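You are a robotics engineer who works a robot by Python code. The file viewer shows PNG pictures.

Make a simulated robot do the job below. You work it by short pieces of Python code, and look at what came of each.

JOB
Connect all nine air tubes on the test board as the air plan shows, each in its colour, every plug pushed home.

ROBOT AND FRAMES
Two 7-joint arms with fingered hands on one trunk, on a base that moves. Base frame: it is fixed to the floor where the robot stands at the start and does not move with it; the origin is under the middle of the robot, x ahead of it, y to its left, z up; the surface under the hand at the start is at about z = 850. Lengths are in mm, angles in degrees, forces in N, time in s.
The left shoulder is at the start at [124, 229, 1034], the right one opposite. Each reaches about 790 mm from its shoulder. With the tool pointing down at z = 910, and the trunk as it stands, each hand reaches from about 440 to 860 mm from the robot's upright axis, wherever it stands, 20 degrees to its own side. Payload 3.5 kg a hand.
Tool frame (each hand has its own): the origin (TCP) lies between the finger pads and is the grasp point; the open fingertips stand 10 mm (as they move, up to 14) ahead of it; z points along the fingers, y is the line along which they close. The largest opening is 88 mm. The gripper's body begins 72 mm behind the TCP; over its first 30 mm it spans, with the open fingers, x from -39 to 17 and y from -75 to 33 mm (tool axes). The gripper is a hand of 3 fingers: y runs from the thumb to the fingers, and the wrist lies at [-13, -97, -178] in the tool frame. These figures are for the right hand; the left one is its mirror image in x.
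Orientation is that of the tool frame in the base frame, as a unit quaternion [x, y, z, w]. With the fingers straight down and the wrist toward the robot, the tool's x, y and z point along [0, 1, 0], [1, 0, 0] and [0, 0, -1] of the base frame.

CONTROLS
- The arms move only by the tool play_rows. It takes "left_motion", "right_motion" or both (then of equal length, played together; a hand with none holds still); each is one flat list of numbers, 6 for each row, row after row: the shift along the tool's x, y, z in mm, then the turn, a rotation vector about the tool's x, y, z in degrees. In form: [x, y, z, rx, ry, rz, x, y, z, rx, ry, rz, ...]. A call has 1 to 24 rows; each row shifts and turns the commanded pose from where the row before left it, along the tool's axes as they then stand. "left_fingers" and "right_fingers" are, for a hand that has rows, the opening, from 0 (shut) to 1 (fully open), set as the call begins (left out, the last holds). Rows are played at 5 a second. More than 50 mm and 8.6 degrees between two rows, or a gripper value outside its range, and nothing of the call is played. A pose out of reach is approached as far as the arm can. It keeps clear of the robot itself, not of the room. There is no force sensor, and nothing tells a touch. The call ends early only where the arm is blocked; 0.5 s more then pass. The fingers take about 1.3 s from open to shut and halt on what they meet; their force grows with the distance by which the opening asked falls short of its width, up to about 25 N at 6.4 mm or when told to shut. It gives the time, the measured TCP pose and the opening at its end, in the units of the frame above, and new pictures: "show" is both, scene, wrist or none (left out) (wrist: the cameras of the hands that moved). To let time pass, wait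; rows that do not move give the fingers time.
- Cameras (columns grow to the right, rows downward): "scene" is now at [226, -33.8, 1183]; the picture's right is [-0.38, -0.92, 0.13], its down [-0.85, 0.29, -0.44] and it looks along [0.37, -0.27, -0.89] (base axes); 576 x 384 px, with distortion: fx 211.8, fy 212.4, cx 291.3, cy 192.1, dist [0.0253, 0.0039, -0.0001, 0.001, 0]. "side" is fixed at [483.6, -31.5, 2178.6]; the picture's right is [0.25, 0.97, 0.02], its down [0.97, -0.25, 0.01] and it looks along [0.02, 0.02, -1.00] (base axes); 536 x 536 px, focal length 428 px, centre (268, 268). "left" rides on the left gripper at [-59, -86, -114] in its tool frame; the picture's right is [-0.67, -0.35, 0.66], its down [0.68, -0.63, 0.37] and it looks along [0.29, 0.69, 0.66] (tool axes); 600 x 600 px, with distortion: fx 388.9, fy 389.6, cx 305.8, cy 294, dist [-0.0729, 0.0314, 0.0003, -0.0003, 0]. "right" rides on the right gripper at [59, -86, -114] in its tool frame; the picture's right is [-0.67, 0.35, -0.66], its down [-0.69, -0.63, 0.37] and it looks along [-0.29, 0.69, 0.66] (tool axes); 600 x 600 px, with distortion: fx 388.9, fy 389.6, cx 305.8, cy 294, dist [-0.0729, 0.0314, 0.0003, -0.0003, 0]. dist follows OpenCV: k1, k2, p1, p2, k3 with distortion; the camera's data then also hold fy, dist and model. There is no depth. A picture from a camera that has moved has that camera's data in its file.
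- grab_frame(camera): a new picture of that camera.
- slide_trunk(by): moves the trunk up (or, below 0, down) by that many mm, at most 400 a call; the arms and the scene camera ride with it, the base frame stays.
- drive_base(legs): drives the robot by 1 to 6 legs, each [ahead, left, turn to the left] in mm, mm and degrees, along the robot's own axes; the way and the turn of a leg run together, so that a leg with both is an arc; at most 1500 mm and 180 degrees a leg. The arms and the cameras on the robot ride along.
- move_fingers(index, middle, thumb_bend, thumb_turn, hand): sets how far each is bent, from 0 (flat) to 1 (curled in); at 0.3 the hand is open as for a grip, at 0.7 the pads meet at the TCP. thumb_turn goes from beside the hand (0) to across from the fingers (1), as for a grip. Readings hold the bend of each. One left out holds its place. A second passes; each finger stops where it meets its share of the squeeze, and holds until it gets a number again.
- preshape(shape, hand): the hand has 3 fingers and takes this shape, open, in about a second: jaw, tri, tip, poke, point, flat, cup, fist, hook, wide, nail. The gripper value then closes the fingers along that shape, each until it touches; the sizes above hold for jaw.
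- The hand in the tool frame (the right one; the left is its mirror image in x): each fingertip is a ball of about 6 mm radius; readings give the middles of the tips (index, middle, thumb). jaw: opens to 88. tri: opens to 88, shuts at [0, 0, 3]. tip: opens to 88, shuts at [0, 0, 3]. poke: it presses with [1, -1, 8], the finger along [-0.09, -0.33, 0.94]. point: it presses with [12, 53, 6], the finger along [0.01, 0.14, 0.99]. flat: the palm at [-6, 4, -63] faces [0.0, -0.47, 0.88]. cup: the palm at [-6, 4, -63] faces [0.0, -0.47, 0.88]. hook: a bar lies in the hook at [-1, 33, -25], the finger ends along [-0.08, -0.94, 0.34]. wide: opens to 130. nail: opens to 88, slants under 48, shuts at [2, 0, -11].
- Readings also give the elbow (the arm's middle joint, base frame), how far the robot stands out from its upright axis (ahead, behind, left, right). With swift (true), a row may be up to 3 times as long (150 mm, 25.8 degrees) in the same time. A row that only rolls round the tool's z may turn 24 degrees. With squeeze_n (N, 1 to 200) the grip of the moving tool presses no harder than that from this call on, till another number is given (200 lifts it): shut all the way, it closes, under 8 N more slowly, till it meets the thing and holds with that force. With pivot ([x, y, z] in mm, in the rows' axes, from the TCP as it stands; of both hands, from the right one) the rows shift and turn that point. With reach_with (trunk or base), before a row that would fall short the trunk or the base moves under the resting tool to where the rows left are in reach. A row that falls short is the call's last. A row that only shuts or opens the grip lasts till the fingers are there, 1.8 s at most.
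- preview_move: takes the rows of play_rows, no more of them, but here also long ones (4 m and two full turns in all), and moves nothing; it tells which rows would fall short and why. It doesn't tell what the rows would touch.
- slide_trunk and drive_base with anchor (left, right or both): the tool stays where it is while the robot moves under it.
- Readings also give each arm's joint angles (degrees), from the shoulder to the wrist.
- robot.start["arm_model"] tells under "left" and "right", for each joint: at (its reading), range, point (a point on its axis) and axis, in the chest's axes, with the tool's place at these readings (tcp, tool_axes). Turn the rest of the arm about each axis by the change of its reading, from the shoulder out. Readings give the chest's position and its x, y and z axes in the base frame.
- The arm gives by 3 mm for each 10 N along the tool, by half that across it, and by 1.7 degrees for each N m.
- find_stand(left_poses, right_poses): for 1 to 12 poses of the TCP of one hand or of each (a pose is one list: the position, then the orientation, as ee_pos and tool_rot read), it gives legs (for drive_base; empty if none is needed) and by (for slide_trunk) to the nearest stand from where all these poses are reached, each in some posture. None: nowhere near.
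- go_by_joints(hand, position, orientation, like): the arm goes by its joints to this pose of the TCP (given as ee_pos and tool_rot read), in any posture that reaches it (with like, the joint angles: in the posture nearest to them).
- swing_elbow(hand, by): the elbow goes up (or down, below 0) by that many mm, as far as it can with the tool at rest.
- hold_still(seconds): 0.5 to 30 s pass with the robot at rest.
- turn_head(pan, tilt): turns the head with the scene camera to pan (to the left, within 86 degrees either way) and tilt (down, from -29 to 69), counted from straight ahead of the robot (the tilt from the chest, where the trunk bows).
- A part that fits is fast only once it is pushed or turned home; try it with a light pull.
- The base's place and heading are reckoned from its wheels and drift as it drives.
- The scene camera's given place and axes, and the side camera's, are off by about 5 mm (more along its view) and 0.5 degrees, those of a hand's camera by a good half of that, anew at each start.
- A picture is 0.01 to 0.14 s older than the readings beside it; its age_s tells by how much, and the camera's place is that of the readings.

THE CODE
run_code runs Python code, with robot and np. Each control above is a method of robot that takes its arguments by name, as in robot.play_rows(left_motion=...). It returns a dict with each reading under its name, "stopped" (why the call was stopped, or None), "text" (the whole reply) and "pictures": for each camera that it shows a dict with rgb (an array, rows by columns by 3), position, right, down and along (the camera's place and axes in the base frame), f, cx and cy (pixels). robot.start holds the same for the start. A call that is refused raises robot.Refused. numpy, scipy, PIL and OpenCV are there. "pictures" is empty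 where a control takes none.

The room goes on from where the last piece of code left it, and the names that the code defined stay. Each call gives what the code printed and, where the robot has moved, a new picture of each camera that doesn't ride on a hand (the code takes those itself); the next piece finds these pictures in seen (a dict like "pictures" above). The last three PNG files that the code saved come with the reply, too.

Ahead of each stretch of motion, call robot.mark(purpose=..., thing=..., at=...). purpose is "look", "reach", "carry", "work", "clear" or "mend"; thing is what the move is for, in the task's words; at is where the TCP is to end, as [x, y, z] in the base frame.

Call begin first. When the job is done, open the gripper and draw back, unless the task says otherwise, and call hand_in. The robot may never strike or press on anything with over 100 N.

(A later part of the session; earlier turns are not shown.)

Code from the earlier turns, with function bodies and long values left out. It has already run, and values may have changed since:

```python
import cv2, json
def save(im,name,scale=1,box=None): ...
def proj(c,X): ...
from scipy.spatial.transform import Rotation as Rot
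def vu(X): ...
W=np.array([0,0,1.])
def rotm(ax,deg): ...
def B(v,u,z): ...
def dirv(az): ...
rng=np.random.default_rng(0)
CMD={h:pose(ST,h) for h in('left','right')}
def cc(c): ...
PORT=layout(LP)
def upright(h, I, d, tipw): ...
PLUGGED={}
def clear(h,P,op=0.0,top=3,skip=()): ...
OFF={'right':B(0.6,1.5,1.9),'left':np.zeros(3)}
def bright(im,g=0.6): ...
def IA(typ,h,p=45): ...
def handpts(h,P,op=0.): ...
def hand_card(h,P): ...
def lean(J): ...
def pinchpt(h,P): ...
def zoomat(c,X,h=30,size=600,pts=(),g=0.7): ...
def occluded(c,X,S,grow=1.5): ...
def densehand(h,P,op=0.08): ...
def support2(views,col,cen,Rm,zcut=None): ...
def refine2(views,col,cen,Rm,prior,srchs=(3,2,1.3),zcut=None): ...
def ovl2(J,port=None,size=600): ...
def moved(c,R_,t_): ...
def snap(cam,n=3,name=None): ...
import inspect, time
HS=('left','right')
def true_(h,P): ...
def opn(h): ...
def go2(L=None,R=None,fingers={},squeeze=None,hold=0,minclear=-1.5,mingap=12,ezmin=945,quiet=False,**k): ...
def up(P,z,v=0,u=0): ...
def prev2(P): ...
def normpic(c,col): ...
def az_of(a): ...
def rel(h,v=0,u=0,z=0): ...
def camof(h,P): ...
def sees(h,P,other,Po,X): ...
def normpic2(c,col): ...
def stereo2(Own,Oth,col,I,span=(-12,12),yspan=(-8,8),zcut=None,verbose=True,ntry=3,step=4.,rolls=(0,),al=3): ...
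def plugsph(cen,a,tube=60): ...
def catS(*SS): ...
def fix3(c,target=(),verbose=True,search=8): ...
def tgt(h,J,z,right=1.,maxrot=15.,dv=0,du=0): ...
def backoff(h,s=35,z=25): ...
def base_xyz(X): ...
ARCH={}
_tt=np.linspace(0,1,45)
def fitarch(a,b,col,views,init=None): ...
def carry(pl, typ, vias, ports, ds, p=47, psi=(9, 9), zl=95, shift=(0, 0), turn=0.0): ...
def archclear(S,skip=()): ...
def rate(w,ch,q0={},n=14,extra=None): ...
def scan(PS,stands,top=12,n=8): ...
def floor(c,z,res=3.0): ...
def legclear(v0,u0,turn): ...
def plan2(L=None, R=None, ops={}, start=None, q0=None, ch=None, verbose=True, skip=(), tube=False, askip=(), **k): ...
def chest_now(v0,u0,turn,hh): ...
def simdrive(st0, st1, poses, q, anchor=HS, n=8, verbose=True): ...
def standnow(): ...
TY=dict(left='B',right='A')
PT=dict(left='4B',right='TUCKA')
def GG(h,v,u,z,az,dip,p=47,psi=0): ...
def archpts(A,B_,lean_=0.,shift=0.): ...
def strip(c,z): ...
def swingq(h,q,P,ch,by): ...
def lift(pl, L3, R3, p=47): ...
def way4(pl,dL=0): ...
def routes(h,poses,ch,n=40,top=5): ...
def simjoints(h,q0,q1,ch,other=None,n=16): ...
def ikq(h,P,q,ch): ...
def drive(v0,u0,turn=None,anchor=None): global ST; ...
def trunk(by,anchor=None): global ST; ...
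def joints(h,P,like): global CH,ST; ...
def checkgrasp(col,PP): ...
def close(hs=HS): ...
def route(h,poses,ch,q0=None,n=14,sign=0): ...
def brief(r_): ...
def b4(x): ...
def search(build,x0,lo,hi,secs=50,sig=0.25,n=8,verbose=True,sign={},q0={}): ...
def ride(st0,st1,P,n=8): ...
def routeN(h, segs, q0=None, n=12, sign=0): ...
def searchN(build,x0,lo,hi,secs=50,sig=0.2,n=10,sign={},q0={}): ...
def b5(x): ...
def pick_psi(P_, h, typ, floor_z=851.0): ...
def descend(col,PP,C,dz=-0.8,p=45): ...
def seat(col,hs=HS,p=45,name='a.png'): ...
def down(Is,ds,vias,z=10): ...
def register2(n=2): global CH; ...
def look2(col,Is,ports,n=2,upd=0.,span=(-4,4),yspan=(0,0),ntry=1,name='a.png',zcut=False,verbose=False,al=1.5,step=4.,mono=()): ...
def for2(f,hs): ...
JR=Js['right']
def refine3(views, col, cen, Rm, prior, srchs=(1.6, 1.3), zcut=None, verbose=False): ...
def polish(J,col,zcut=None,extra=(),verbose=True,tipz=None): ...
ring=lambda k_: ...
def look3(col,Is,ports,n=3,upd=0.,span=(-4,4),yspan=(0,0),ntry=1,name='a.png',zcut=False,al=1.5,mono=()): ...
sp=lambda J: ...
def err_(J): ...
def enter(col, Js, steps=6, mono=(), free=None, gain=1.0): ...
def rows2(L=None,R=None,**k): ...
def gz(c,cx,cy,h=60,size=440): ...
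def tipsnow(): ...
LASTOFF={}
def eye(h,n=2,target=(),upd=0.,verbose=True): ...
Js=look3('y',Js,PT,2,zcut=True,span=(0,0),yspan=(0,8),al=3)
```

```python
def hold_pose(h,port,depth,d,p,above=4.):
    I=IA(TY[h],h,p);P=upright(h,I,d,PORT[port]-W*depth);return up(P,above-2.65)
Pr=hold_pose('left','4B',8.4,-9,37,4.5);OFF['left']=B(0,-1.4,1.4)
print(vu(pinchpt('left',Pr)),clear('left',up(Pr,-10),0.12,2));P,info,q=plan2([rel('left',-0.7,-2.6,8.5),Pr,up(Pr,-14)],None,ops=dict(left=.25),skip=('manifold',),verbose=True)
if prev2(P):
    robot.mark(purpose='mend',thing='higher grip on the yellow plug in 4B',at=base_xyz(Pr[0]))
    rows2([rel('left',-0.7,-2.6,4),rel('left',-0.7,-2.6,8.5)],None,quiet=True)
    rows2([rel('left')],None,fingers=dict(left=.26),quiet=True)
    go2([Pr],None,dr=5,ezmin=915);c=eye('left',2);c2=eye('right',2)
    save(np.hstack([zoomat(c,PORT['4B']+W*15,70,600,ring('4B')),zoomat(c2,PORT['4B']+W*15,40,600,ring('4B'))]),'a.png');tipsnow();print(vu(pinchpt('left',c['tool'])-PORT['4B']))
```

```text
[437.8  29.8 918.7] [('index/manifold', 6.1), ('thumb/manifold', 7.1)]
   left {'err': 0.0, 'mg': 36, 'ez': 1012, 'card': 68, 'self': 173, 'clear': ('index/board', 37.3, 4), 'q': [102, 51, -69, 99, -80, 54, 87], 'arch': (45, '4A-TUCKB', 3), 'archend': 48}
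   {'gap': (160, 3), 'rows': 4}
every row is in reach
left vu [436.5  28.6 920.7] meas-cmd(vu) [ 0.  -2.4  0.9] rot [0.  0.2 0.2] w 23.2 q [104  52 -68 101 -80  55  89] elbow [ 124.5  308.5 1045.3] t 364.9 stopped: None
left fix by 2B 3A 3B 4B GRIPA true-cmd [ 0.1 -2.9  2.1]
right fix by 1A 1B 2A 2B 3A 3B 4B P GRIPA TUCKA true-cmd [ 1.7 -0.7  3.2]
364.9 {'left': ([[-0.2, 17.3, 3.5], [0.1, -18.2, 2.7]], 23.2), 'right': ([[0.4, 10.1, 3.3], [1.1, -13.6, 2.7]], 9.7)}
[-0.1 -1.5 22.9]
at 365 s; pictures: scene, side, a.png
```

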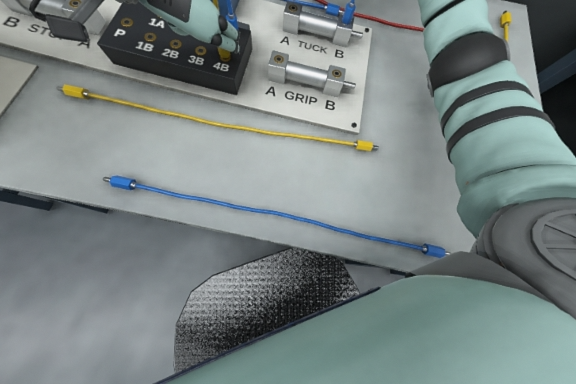

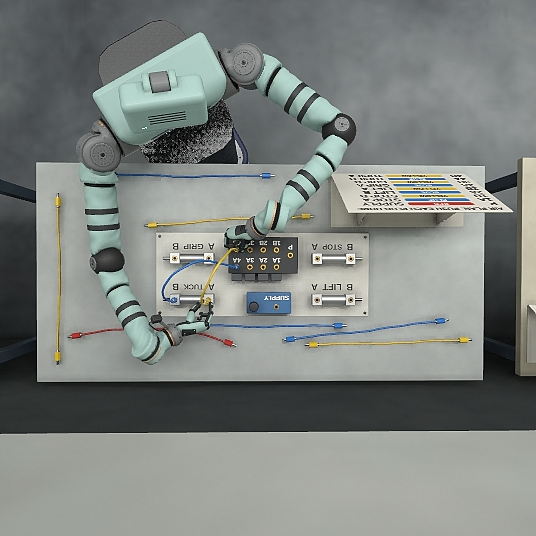

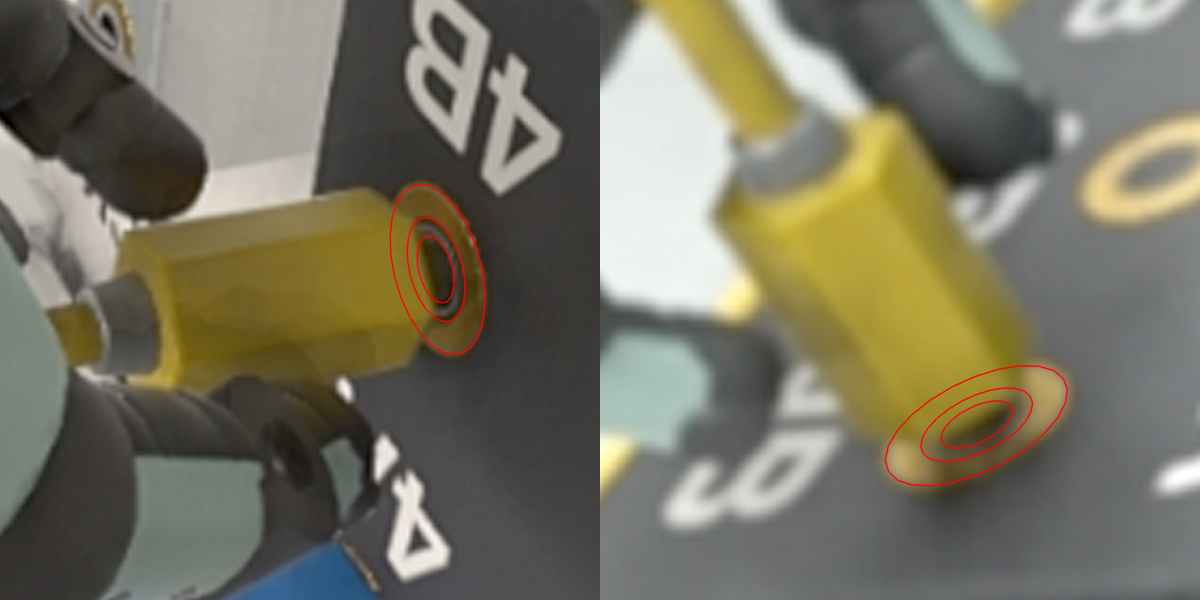

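```python
robot.mark(purpose='work',thing='press the yellow plug home in 4B',at=base_xyz(PORT['4B']+W*18))
rows2([rel('left',0,1.3,0)],None,fingers=dict(left=0),squeeze=25,hold=3,quiet=True);tipsnow()
rows2([rel('left',0,0,-z) for z in(3.5,7,10.5,14.5)],None,quiet=True);tipsnow()
I0=IA('B','left',37);I0=dict(I0,c=I0['c']+I0['a']*0.0)
Js=look3('y',dict(left=I0),PT,2,zcut=True,span=(0,0),yspan=(-4,0),al=6,ntry=2)
```

```text
366.2 {'left': ([[-1.3, 11.3, 3.4], [0.4, -10.4, 1.9]], 10.0), 'right': ([[0.4, 10.1, 3.3], [1.1, -13.6, 2.7]], 9.7)}
367.5 {'left': ([[-0.1, 10.4, 3.2], [5.6, -10.3, 0.8]], 9.6), 'right': ([[0.4, 10.1, 3.3], [1.1, -13.6, 2.7]], 9.7)}
left tip-4B [-0.2  0.5 -9. ] (coarse [-0.7  0.8 -9. ] ) lean [1. 4.] p 37.3 yaw -4.1 along -1.1 sup [0.76 0.75] med 0.26 true-cmd [-1.3 -2.4 10.1] nfix 5 9
at 367 s; pictures: scene, side, a.png
```

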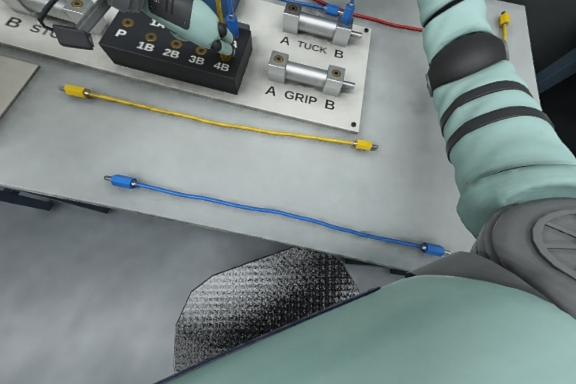

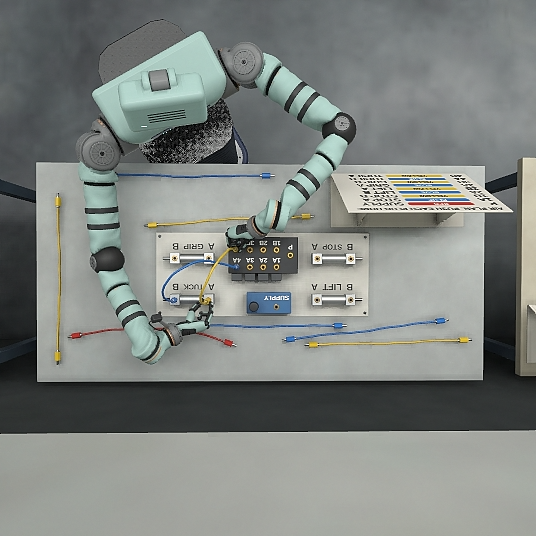

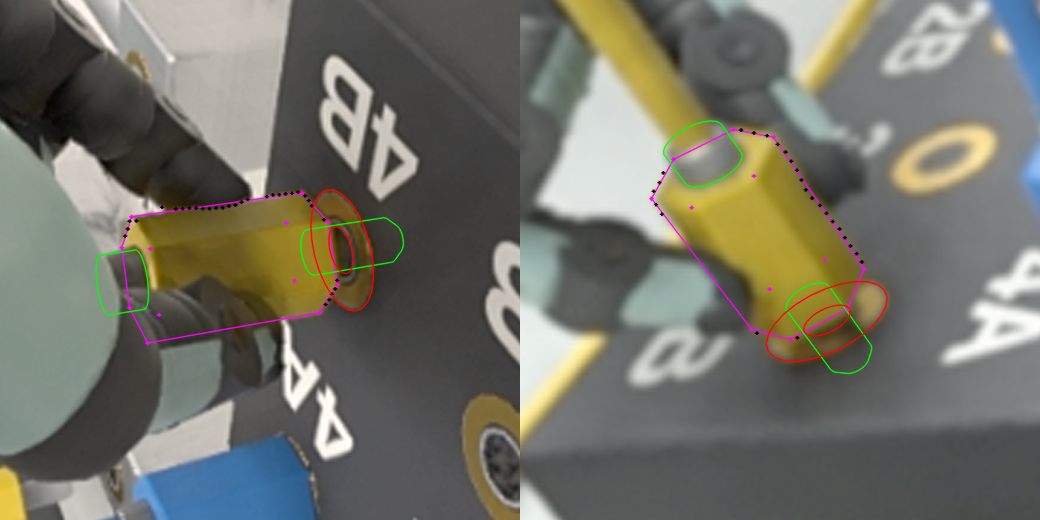

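```python
rows2([rel('left',0.3,1.0,-2),rel('left',0.6,2.0,-4)],None,quiet=True);tipsnow()
Js=look3('y',Js,PT,2,zcut=True,span=(0,0),yspan=(0,4),al=3,ntry=2)
```

```text
368.3 {'left': ([[-1.0, 10.8, 3.4], [5.7, -10.1, 1.4]], 9.6), 'right': ([[0.4, 10.1, 3.3], [-0.3, -13.1, 3.0]], 9.7)}
left tip-4B [ -0.5   1.  -12.9] (coarse [ -1.4   1.6 -12.6] ) lean [-0.2  4.4] p 38.6 yaw -4.4 along -1.5 sup [0.81 0.83] med 0.14 true-cmd [-1.6 -3.9  9.8] nfix 3 8
at 368 s; pictures: scene, side, a.png
```

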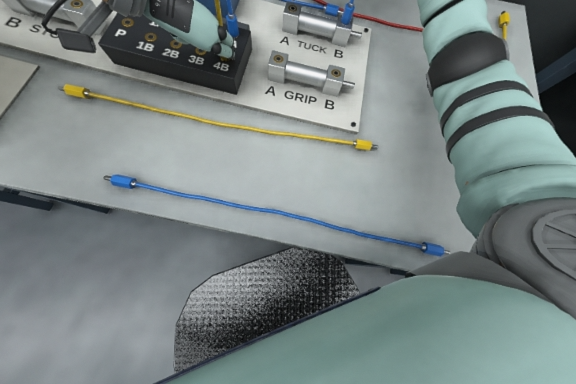

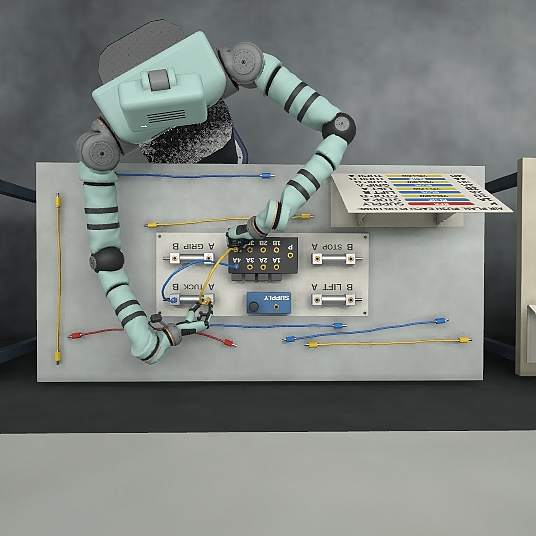

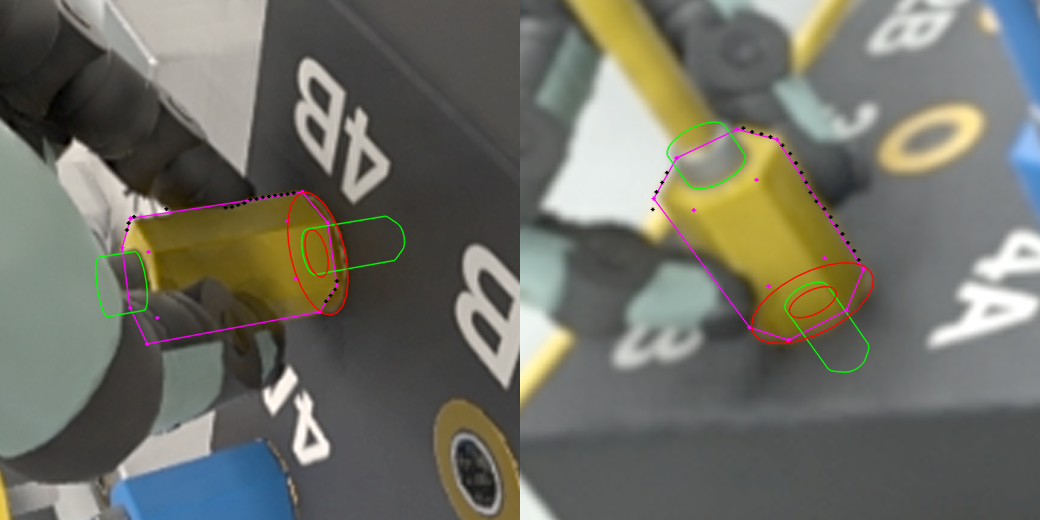

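```python
rows2([rel('left',0.3,0.5,-2.5)],None,quiet=True,hold=1)
Js=look3('y',Js,PT,2,zcut=True,span=(0,0),yspan=(0,4),al=1.5,ntry=2,name=None)
rows2([rel('left',-0.6,-1.4,7),rel('left',-1,-2.5,13),rel('left',-1,-2.5,17)],None,quiet=True);tipsnow()
Js=look3('y',Js,PT,2,zcut=True,span=(0,0),yspan=(0,8),al=6,ntry=2)
```

```text
left tip-4B [ -2.1   2.3 -12.7] (coarse [ -3.5   3.8 -12.4] ) lean [-3.3  6.1] p 42.1 yaw -5.6 along -2.7 sup [0.83 0.8 ] med 0.18 true-cmd [-2.1 -4.1 11.3] nfix 3 8
369.6 {'left': ([[-2.4, 10.6, 3.5], [3.2, -11.1, 1.9]], 9.1), 'right': ([[0.4, 10.1, 3.3], [-0.3, -13.1, 3.0]], 9.7)}
left tip-4B [ -1.    1.1 -12.6] (coarse [ -2.5   2.4 -13.3] ) lean [-2.8  3.4] p 40.2 yaw -2.8 along 1.7 sup [0.82 0.75] med 0.21 true-cmd [ 0.8 -1.9 -1.2] nfix 3 9
at 370 s; pictures: scene, side, a.png
```

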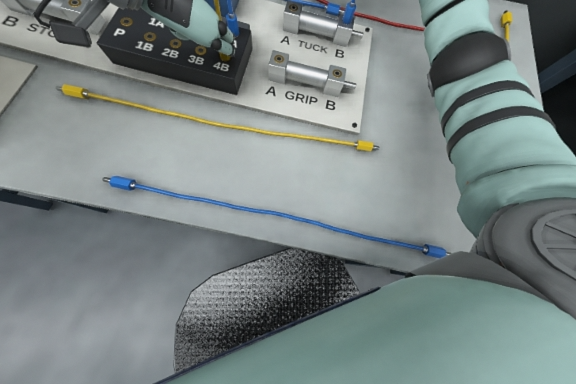

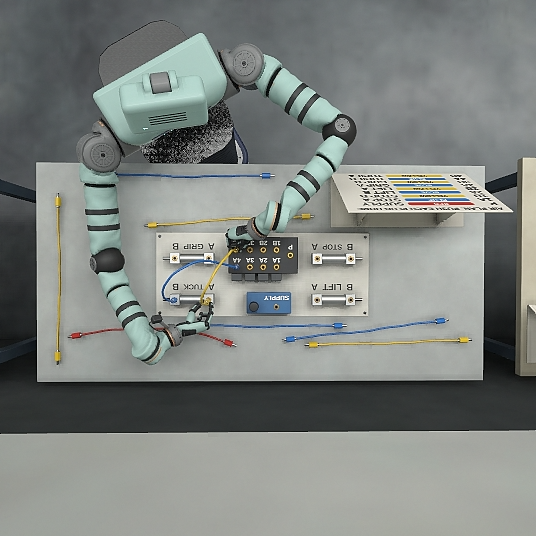

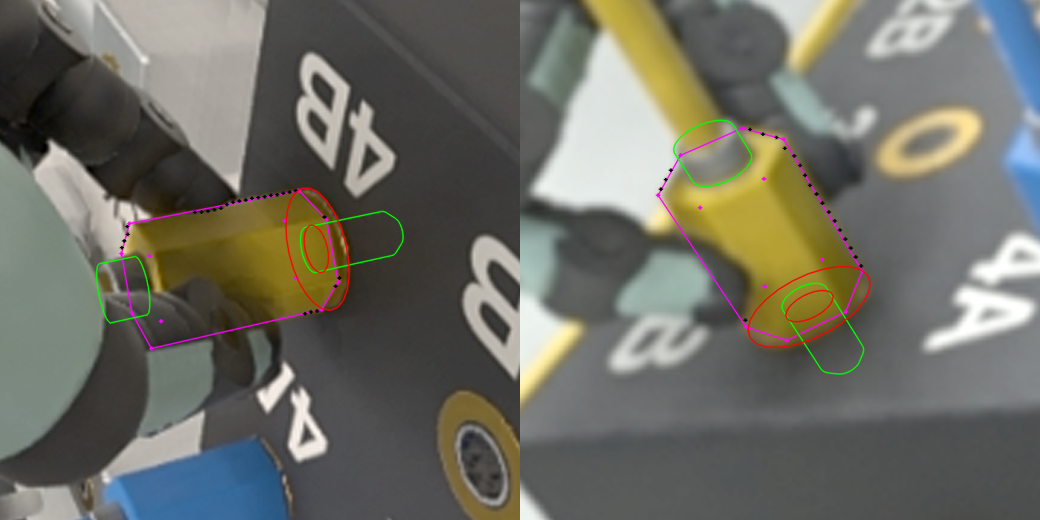

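```python
def depth_of(port,col,views,z0=-13.,rolls=(0,20,40),verbose=True,slean=2.0):
    # depth of a plug that stands in its socket; views: [(picture, hiding spheres or 'own' or None)]
    res=[];X=PORT[port];nv=[(normpic2(c,col) if 'tool' in c else normpic(c,col),m_) for c,m_ in views]
    def prior(c2,R2): a=R2[:,2];t=c2+a*(X[2]-4-c2[2])/a[2];return np.r_[(t-X)[:2]/0.2*0.6*3,np.degrees(a[:2])/slean*0.6*3]
    for r_ in rolls:
        R0=np.diag([1.,-1,-1])@rotm([0,0,1],r_);zs=np.arange(z0-1.5,z0+6,1.);c0=X+W*(26.55+zs[np.argmax([sum(support2(nv,col,X+W*(26.55+z),R0,X[2]+0.3)) for z in zs])])
        c1,R1,es,med=refine2(nv,col,c0,R0,prior,(3,2),X[2]+0.3);res.append((sum(support2(nv,col,c1,R1,X[2]+0.3)),c1,R1))
    su,c1,R1=max(res,key=lambda r:r[0]);c1,R1,es,med=refine3(views,col,c1,R1,prior,(1.4,1.2),X[2]+0.3)
    J=dict(cw=c1,Rw=R1,tw=c1+26.55*R1[:,2],pic=views[0][0],es=es[0],pic2=views[1][0] if len(views)>1 else None,es2=es[1] if len(views)>1 else [],port=port);J['depth']=X[2]-J['tw'][2]
    if verbose: print(port,'depth %.1f'%J['depth'],'lean',lean(J).round(1),'sup %.2f med %.2f'%(su/len(views),med),[len(e) for e in es])
    return J
D_=depth_of('4B','y',[(Js['left']['pic'],'own'),(Js['left']['pic2'],densehand('left',Js['left']['true']))])
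rows2([rel('left',0,1,-6),rel('left',0.5,2.5,-11),rel('left',0.5,2.5,-15)],None,quiet=True)
c=eye('left',2);c2=eye('right',2);D_=depth_of('4B','y',[(c,'own'),(c2,densehand('left',c['tool']))])
rows2([rel('left',-0.5,-2.5,9)],None,quiet=True)
robot.mark(purpose='clear',thing='yellow plug in 4B',at=base_xyz(backoff('left',40,40)[0]))
rows2([rel('left')],None,fingers=dict(left=.3),quiet=True);PLUGGED['4B']='y'
for d_ in(-9,-20,-30):
  for s_,z_ in((35,35),(35,70),(50,100)):
    P_=upright('left',IA('B','left',40),d_,PORT['4B']-dirv(d_)*s_+W*(z_-13));print(d_,s_,z_,[sees('left',P_,'right',true_('right',CMD['right']),PORT['TUCKA']+W*z)[:4] for z in(2,30)],[bool(occluded(camof('left',P_),(PORT['TUCKA']+W*z)[None],catS(plugsph(PORT['4B']+W*13,-W),plugsph(PORT['4A']+W*13,-W)))[0]) for z in(2,15,30)])
```

```text
4B depth 12.6 lean [-0.5  0.7] sup 0.83 med 0.21 [36, 26]
left fix by 2B 3A 3B GRIPB true-cmd [-1.3 -4.   9.6]
right fix by 1A 1B 2A 3A 3B P GRIPA TUCKA true-cmd [ 0.  -1.5  4.5]
4B depth 12.8 lean [0.5 1.2] sup 0.82 med 0.35 [20, 25]
-9 35 35 [(array([328., 448.]), 'occ', False, False), (array([298., 458.]), 'occ', False, False)] [False, False, False]
-9 35 70 [(array([363., 437.]), 'occ', False, False), (array([335., 446.]), 'occ', False, False)] [False, False, False]
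-9 50 100 [(array([388., 436.]), 'occ', False, False), (array([362., 445.]), 'occ', False, False)] [False, False, False]
-20 35 35 [(array([342., 487.]), 'occ', False, False), (array([311., 498.]), 'occ', False, False)] [True, True, True]
-20 35 70 [(array([378., 474.]), 'occ', False, False), (array([349., 484.]), 'occ', False, False)] [True, True, True]
-20 50 100 [(array([402., 471.]), 'occ', False, False), (array([376., 481.]), 'occ', False, False)] [False, False, False]
-30 35 35 [(array([357., 524.]), 'occ', False, False), (array([325., 536.]), 'occ', False, False)] [False, False, False]
-30 35 70 [(array([394., 508.]), 'occ', False, False), (array([364., 521.]), 'occ', False, False)] [False, False, False]
-30 50 100 [(array([419., 503.]), 'occ', False, False), (array([392., 514.]), 'occ', False, False)] [False, False, False]
at 373 s; pictures: scene, side
```

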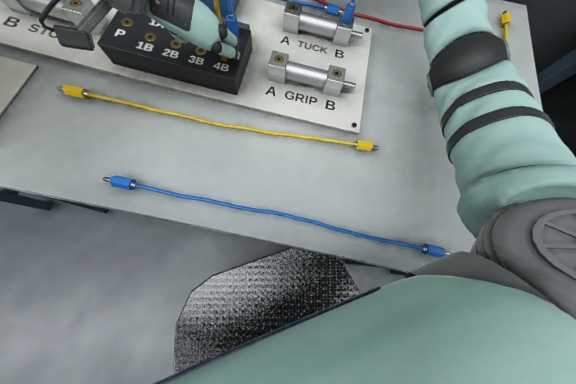

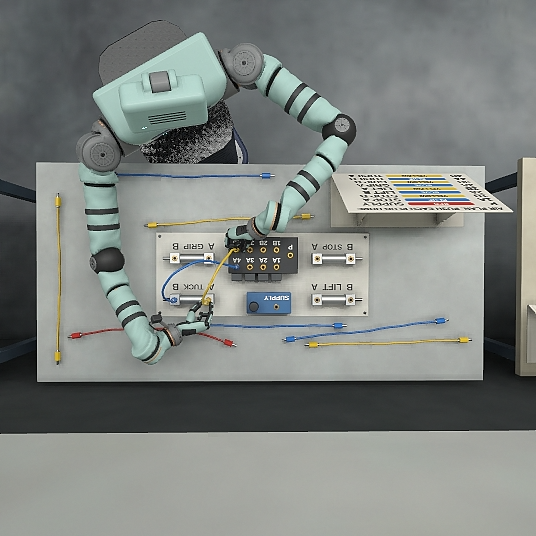

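```python
OFF['left']=B(0,-1.6,1.6)
Pb=upright('left',IA('B','left',40),-9,PORT['4B']-dirv(-9)*38+W*(60-13))
go2([backoff('left',22,8),Pb],None,dp=25,ezmin=915)
c=eye('left',3,upd=.7);c2=eye('right',3)
D1=depth_of('4B','y',[(c,densehand('left',c['tool'],0.28)),(c2,None)]);D2=depth_of('4A','b',[(c,densehand('left',c['tool'],0.28)),(c2,None)])
save(np.vstack([ovl2(D1,'4B',500),ovl2(D2,'4A',500)]),'b.png')
Js=look3('y',dict(right=JR),PT,3,upd=1,span=(-8,8),yspan=(-8,8),ntry=3,al=3)
```

```text
left vu [397.   37.6 974.8] meas-cmd(vu) [-1.9  0.5  1.7] rot [ 0.3 -0.3  0.1] w 26.6 q [106  59 -63 110 -79  57  94] elbow [  91.2  326.4 1074.3] t 374.3 stopped: None
left fix by 2A 2B 3A 3B GRIPA GRIPB TUCKA true-cmd [-0.7 -2.   1.8]
right fix by 1A 1B 2A 2B 3A 3B P GRIPA TUCKA true-cmd [ 1.3 -0.6  3.4]
4B depth 12.9 lean [-0.1  1.6] sup 0.89 med 0.18 [58, 37]
4A depth 13.2 lean [-0.3  0.2] sup 0.92 med 0.19 [51, 43]
right tip-TUCKA [-0.8  2.4 12.5] (coarse [-0.6  2.2 12.6] ) lean [-5.2  3.5] p 47.7 yaw -0.9 along 5.5 sup [0.87 0.7 ] med 0.12 true-cmd [ 1.3 -0.5  3.4] nfix 9 7
at 374 s; pictures: scene, side, b.png, a.png
```

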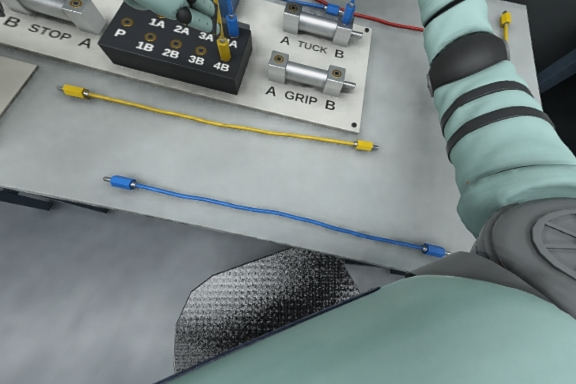

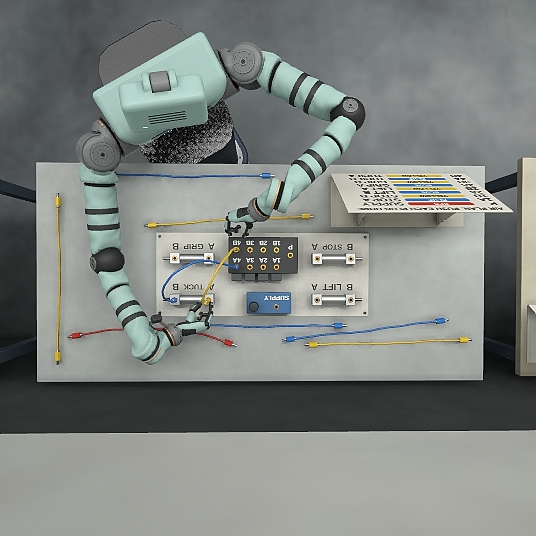

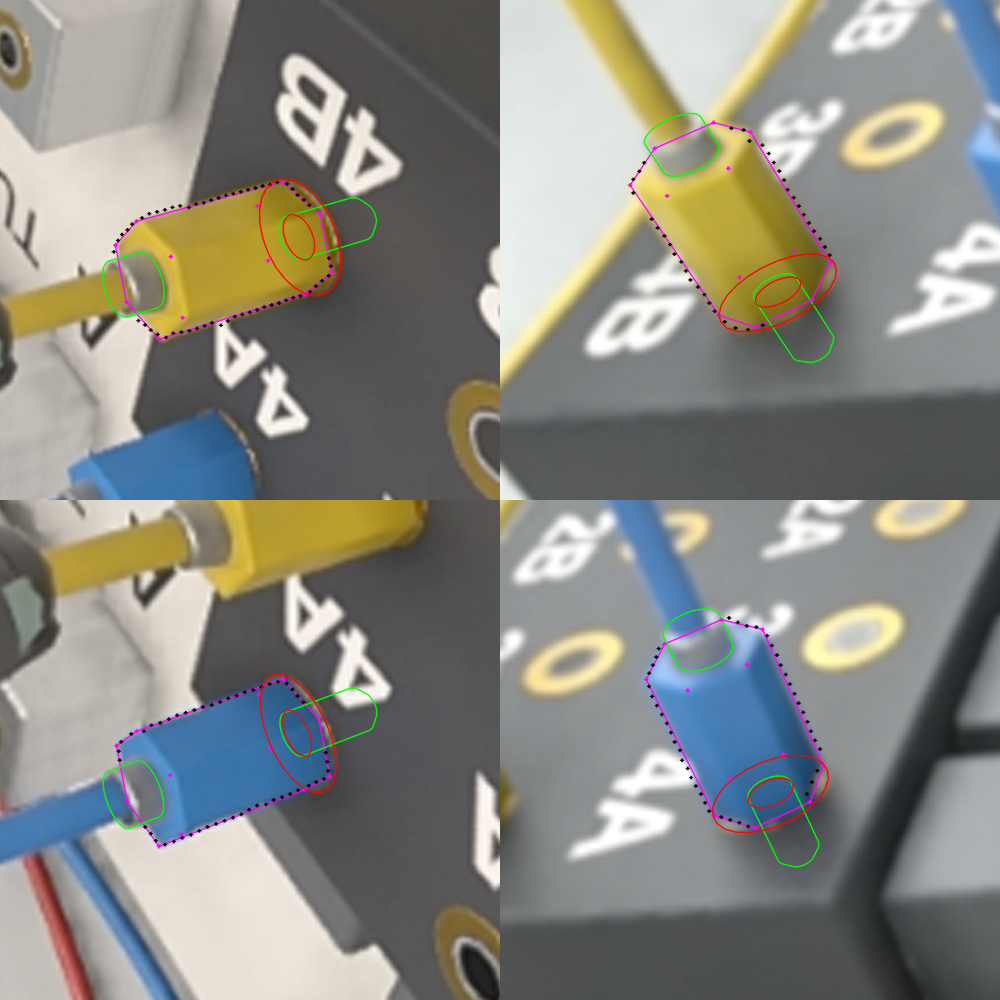

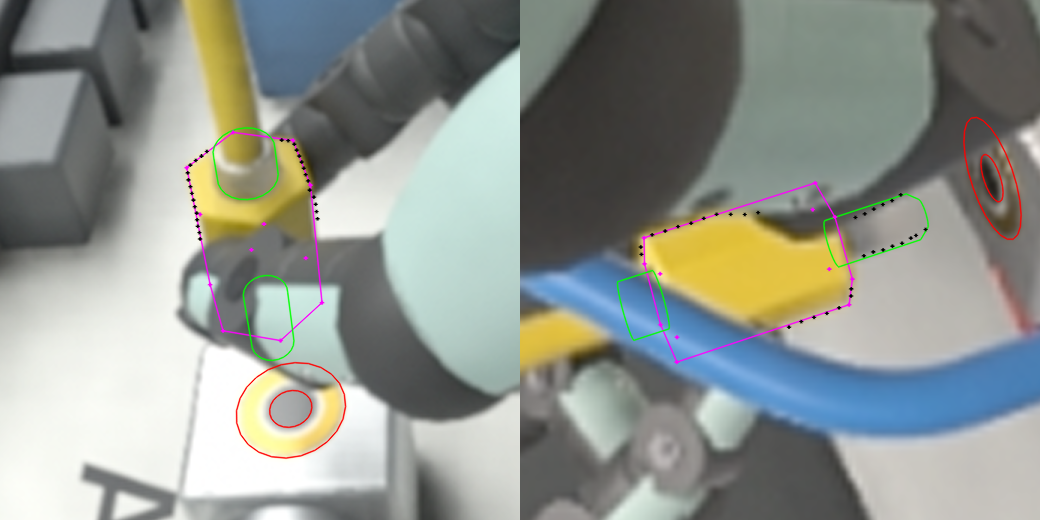

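```python
def tubeS(skip=()):
    S=[]
    for k_,A_ in ARCH.items():
        if k_ in skip: continue
        X=A_['X'];t=np.linspace(0,len(X)-1,3*len(X));X=np.stack([np.interp(t,np.arange(len(X)),X[:,j]) for j in range(3)],1);S.append((X,np.full(len(X),3.2)))
    return catS(*S,*[plugsph(PORT[k_]+W*13.2,-W,20) for k_ in PLUGGED]) if S else None
def hiders(c,holder,P):
    # what can hide the holder's plug from camera c
    S=[densehand(holder,P),tubeS()]
    if c['cam'] in HS and c['cam']!=holder: X,r=densehand(c['cam'],c['tool'],opn(c['cam']));S.append((X,r+1.5))
    return catS(*S)
def viewscore(h,P,holder,Ph,port,op=0.3,grow=3):
    c=camof(h,P);k=cc(c);X0=PORT[port];d=X0-k['position'];sd_=np.cross(d,W);sd_/=np.linalg.norm(sd_)
    pts=np.array([X0+W*z+sd_*s for z,r_ in((0,8),(5,3.5),(11,3.5),(17,8),(24,8),(40,8)) for s in(-r_,0,r_)])-d/np.linalg.norm(d)*5;wt=np.repeat([1.5,2,2,2,.5,1],3)
    q=proj(k,pts);inb=(q>25).all(1)&(q<575).all(1)&((pts-k['position'])@k['along']>40);o=densehand(h,P,op)
    ok=inb&~occluded(c,pts,catS((o[0],o[1]+2),tubeS()),grow)&~occluded(c,pts,densehand(holder,Ph),0)
    return float((ok*wt).sum()/wt.sum()),np.linalg.norm(d),az_of(d),np.degrees(np.arcsin(-d[2]/np.linalg.norm(d)))
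def nearview(h,holder,Ph,port,span=(40,40,40,15),n=400,P0=None,op=0.3,minarch=12):
    P0=P0 or true_(h,CMD[h]);own=az_of(PORT[port]-camof(holder,Ph)['position']);out=[]
    for i in range(n):
        x=rng.uniform(-1,1,4)*span*(i>0);P=(P0[0]+B(*x[:3]),rotm(W,x[3])@P0[1]);v_,dist,az,dip=viewscore(h,P,holder,Ph,port,op)
        s=v_*(0.5+0.5*abs(np.sin(np.radians(az-own))))*min(1,300/dist)**.5-0.0006*np.linalg.norm(x*[1,1,1,2]);out.append((s,v_,x,P,dist,az,dip))
    out.sort(key=lambda o:-o[0])
    for o in out:
        if clear(h,o[3],op,1)[0][1]>14 and archclear(handpts(h,o[3],op))[0]>minarch and hand_card(h,o[3])>35: print('view %.2f'%o[1],'move',o[2].round(),'dist %.0f az %.0f dip %.0f'%o[4:],'own az %.0f'%own);return o[3]
def polish(J,col,zcut=None,extra=(),verbose=True,tipz=None):
    Own,Oth=J['pic'],J['pic2'];h=Own['cam'];tp,tR=Own['tool'];views=[(Own,'own')]+[(x,hiders(x,h,Own['tool'])) for x in ([Oth] if Oth is not None else [])+list(extra)];c0,R0=J['cw'],J['Rw']
    def prior(c2,R2): return np.r_[(c2-c0)/3*0.6,np.degrees(Rot.from_matrix(R0.T@R2).as_rotvec())/8*0.6,[] if tipz is None else [((c2+26.55*R2[:,2])[2]-tipz)/0.1]]
    cen,Rm,es,med=refine3(views,col,c0,R0,prior,(1.6,1.3,1.2),zcut,verbose);K=dict(J);ct=tR.T@(cen-tp);at=tR.T@Rm[:,2]
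    K.update(c=ct,R=tR.T@Rm,a=at,tip=ct+26.55*at,cw=cen,Rw=Rm,tw=cen+26.55*Rm[:,2],med=med,p=np.degrees(np.arctan2(abs(at[0]),at[2])),es=es[0],es2=es[1] if Oth is not None else [])
    if verbose: print('   polished: pitch %.1f yaw %.1f med %.2f lean'%(K['p'],np.degrees(np.arcsin(at[1])),med),lean(K).round(1),'tip',vu(K['tw']-PORT[J['port']]) if 'port' in J else '')
    return K
exec(inspect.getsource(stereo2).replace("(Oth,densehand(h,Own['tool']))","(Oth,hiders(Oth,h,Own['tool']))"))
sd=snap('side',3);sc=snap('scene',3);fitarch('4A','TUCKB','b',[sd,c,c2],init=ARCH['4A-TUCKB']['X'])
HR=tgt('right',Js['right'],2);print(viewscore('left',true_('left',CMD['left']),'right',HR,'TUCKA'));Pv=nearview('left','right',HR,'TUCKA')
plan2([Pv],[HR])[1]['rows']
```

```text
4A TUCKB cost 729 apex [ 476.9  -72.2 1019.3]
(0.05555555555555555, np.float64(377.8294804808228), np.float64(-32.93420630196339), np.float64(20.54204670231175))
view 1.00 move [ 15. -32. -24.  -6.] dist 338 az -32 dip 19 own az 101
   left {'err': 0.0, 'mg': 37, 'ez': 1052, 'card': 86, 'self': 151, 'clear': ('thumb/plug4B', 14.7, 2), 'q': [104, 52, -64, 104, -78, 57, 86], 'arch': (61, '4A-TUCKB', 2), 'archend': 61}
   right {'err': 0.0, 'mg': 19, 'ez': 937, 'card': 470, 'self': 226, 'clear': ('index/tuck', 28.0, 2), 'q': [77, 46, -12, 58, 142, -115, 36], 'arch': (44, '4A-TUCKB', 2), 'archend': 44}
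   {'gap': (175, 2), 'rows': 2}
at 374 s; pictures: none, as the robot has not moved
```

```python
from scipy.interpolate import CubicSpline
pts=np.array([B(*x) for x in [[490.0, 30.0, 928.0], [487.0, 22.0, 965.0], [481.0, 1.0, 998.0], [474.0, -28.0, 1027.0], [474.0, -61.0, 1053.0], [487.0, -94.0, 1073.0], [509.0, -124.0, 1080.0], [535.0, -148.0, 1069.0], [558.0, -159.0, 1043.0], [575.0, -160.0, 1006.0], [586.0, -158.0, 966.0], [589.0, -156.0, 926.0]]])
ARCH['4A-TUCKB']['X']=CubicSpline(np.linspace(0,1,12),pts)(_tt)
def drawarch(c):
    im=bright(c['rgb']).copy();k=cc(c)
    for A_ in ARCH.values():
        for x in A_['X']:
            if (x-k['position'])@k['along']>30 and (x-k['position'])@k['along']/np.linalg.norm(x-k['position'])>0.6: cv2.circle(im,tuple(int(y) for y in proj(k,x)),2,(255,0,255),-1)
    return im
save(np.hstack([drawarch(c),drawarch(c2),cv2.resize(drawarch(sd)[200:350,140:290],(600,600),interpolation=cv2.INTER_CUBIC)]),'a.png')
Pv=nearview('left','right',HR,'TUCKA');plan2([Pv],[HR])[1]['rows']
```

```text
view 1.00 move [ -2. -36.  -9.  -2.] dist 358 az -28 dip 20 own az 101
   left {'err': 0.0, 'mg': 33, 'ez': 1068, 'card': 104, 'self': 136, 'clear': ('thumb/plug4B', 38.4, 1), 'q': [107, 55, -65, 111, -82, 53, 98], 'arch': (76, '4A-TUCKB', 1), 'archend': 76}
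   right {'err': 0.0, 'mg': 22, 'ez': 940, 'card': 470, 'self': 227, 'clear': ('index/tuck', 28.0, 1), 'q': [77, 47, -14, 58, 142, -114, 35], 'arch': (25, '4A-TUCKB', 1), 'archend': 25}
   {'gap': (191, 1), 'rows': 1}
at 374 s; pictures: a.png
```

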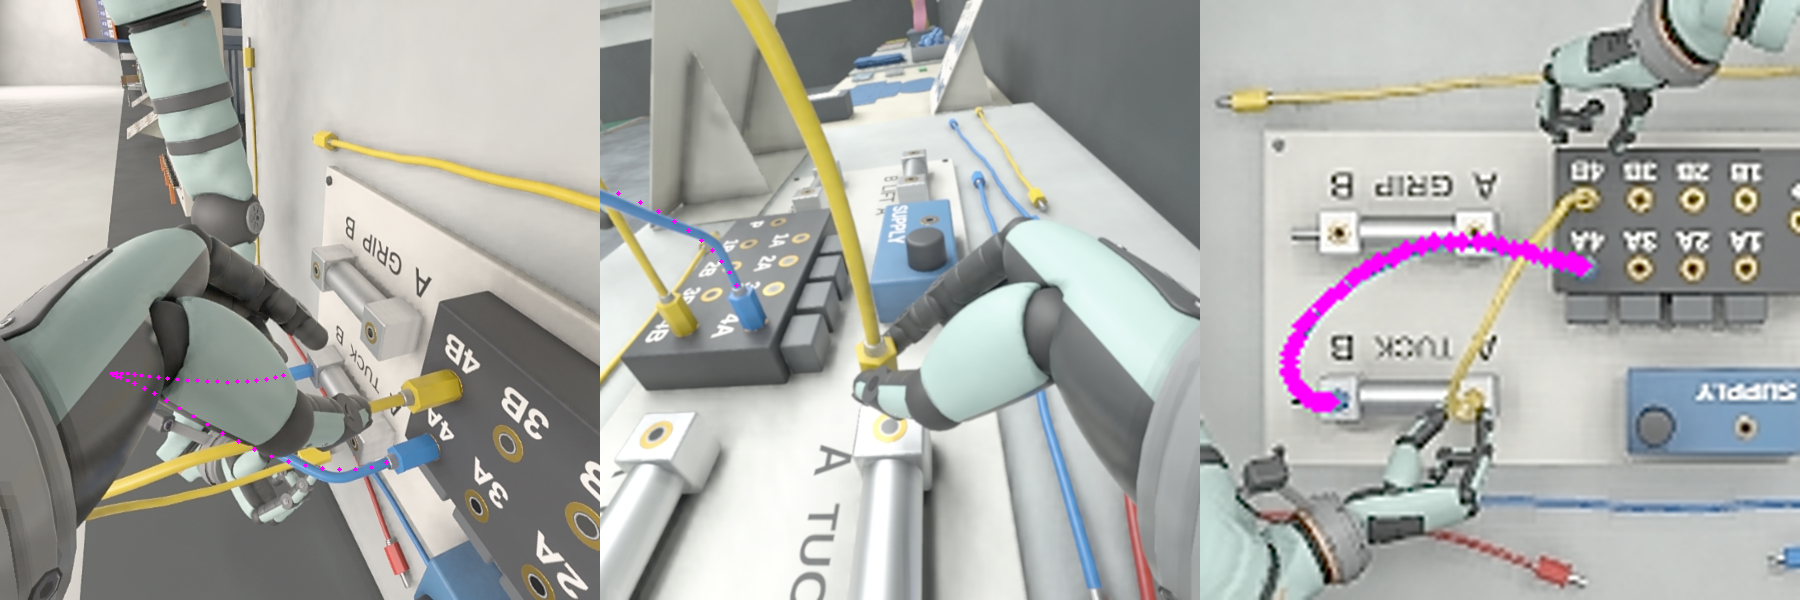

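```python
def addarch(a,b,col,A=None,B_=None,**k):
    X=archpts(PORT[a]+W*13 if A is None else A,PORT[b]+W*13 if B_ is None else B_,**k);X=np.array([np.interp(_tt,np.linspace(0,1,len(X)),X[:,j]) for j in range(3)]).T;ARCH[a+'-'+b]=dict(X=X,col=col,a=a,b=b)
addarch('4B','TUCKA','y',None,PORT['TUCKA']+W*45,lean_=-8);ARCH['4B-TUCKA']['X']=ARCH['4B-TUCKA']['X'][:30]
Pv=nearview('left','right',HR,'TUCKA',span=(40,60,45,20),n=600)
P,info,_=plan2([Pv],[HR],dp=20,dr=5)
if prev2(P):
    robot.mark(purpose='work',thing='press the yellow plug home in TUCK A',at=base_xyz(PORT['TUCKA']+W*15))
    go2([Pv],[HR],dp=20,dr=5,ezmin=915);tipsnow()
    Js=look3('y',Js,PT,3,span=(-4,4),yspan=(-4,4),ntry=2)
```

```text
view 1.00 move [ -6. -59. -34.   5.] dist 349 az -22 dip 16 own az 101
   left {'err': 0.0, 'mg': 27, 'ez': 1069, 'card': 101, 'self': 123, 'clear': ('thumb/plug4B', 33.3, 3), 'q': [109, 53, -70, 117, -96, 46, 120], 'arch': (29, '4B-TUCKA', 2), 'archend': 46}
   right {'err': 0.0, 'mg': 18, 'ez': 932, 'card': 470, 'self': 224, 'clear': ('index/tuck', 28.0, 5), 'q': [76, 45, -9, 58, 140, -118, 38], 'arch': (25, '4A-TUCKB', 5), 'archend': 25}
   {'gap': (186, 5), 'rows': 5}
every row is in reach
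left vu [392.3 -25.8 940.5] meas-cmd(vu) [-0.3 -3.6  1.2] rot [-0.   0.1  0.3] w 26.6 q [110  54 -71 117 -95  45 120] elbow [ 122.1  304.7 1079.4] t 375.8 stopped: None
right vu [592.9 -56.2 929.6] meas-cmd(vu) [ 0.8 -0.8  2.8] rot [-0.2  0.1 -0.2] w 11.1 q [  77   49  -16   61  144 -112   35] elbow [ 471.1 -352.   939. ] t 375.8 stopped: None
375.8 {'left': ([[-0.9, 18.6, 2.2], [0.5, -19.0, 2.8]], 26.6), 'right': ([[0.4, 9.9, 3.1], [1.7, -13.3, 2.0]], 11.1)}
right tip-TUCKA [-1.2 -0.9  3.2] (coarse [-1.6 -0.7  3.2] ) lean [-1.4  0.6] p 46.4 yaw -1.0 along 4.4 sup [0.84 0.88] med 0.14 true-cmd [ 1.1 -0.8  3.4] nfix 8 3
at 376 s; pictures: scene, side, a.png
```

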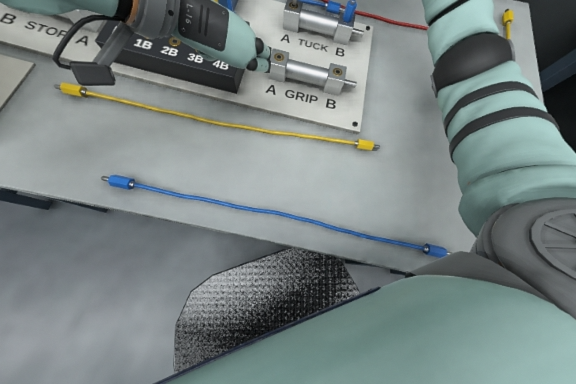

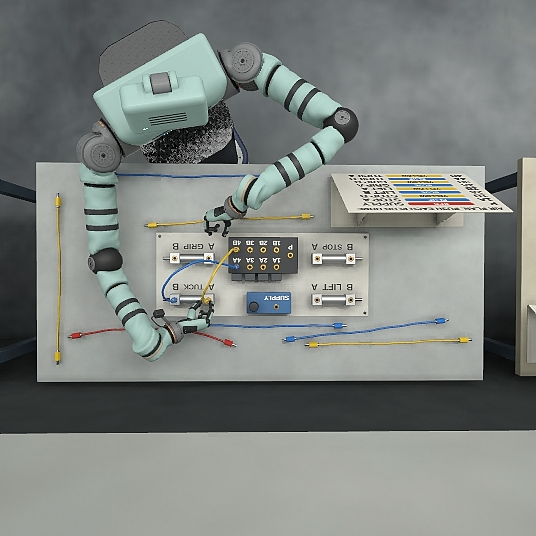

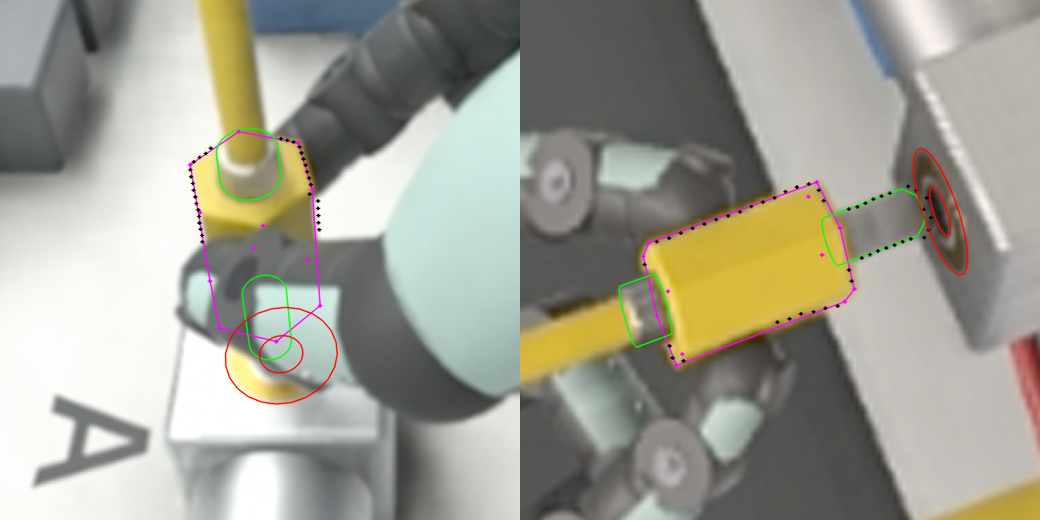

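```python
FREE={};Js,ok=enter('y',Js,2,free=FREE);print(ok);tipsnow()
```

```text
right hover
right tip-TUCKA [-0.2  0.1  2.1] (coarse [-0.5  0.3  2.1] ) lean [-0.5 -0.1] p 45.9 yaw -0.8 along 4.3 sup [0.88 0.89] med 0.15 true-cmd [ 1.1 -0.6  3.5] nfix 8 3
   right in
right tip-TUCKA [ 0.4 -0.4 -1.7] (coarse [ 0.6 -0.6 -1.5] ) lean [ 0.6 -0.1] p 46.9 yaw -0.5 along 4.3 sup [0.87 0.89] med 0.17 true-cmd [ 0.8 -1.   3.1] nfix 8 2
True
377.7 {'left': ([[-0.9, 18.6, 2.2], [0.5, -19.0, 2.8]], 26.6), 'right': ([[0.4, 9.9, 3.1], [1.7, -13.3, 2.0]], 11.2)}
at 378 s; pictures: scene, side, a.png
```

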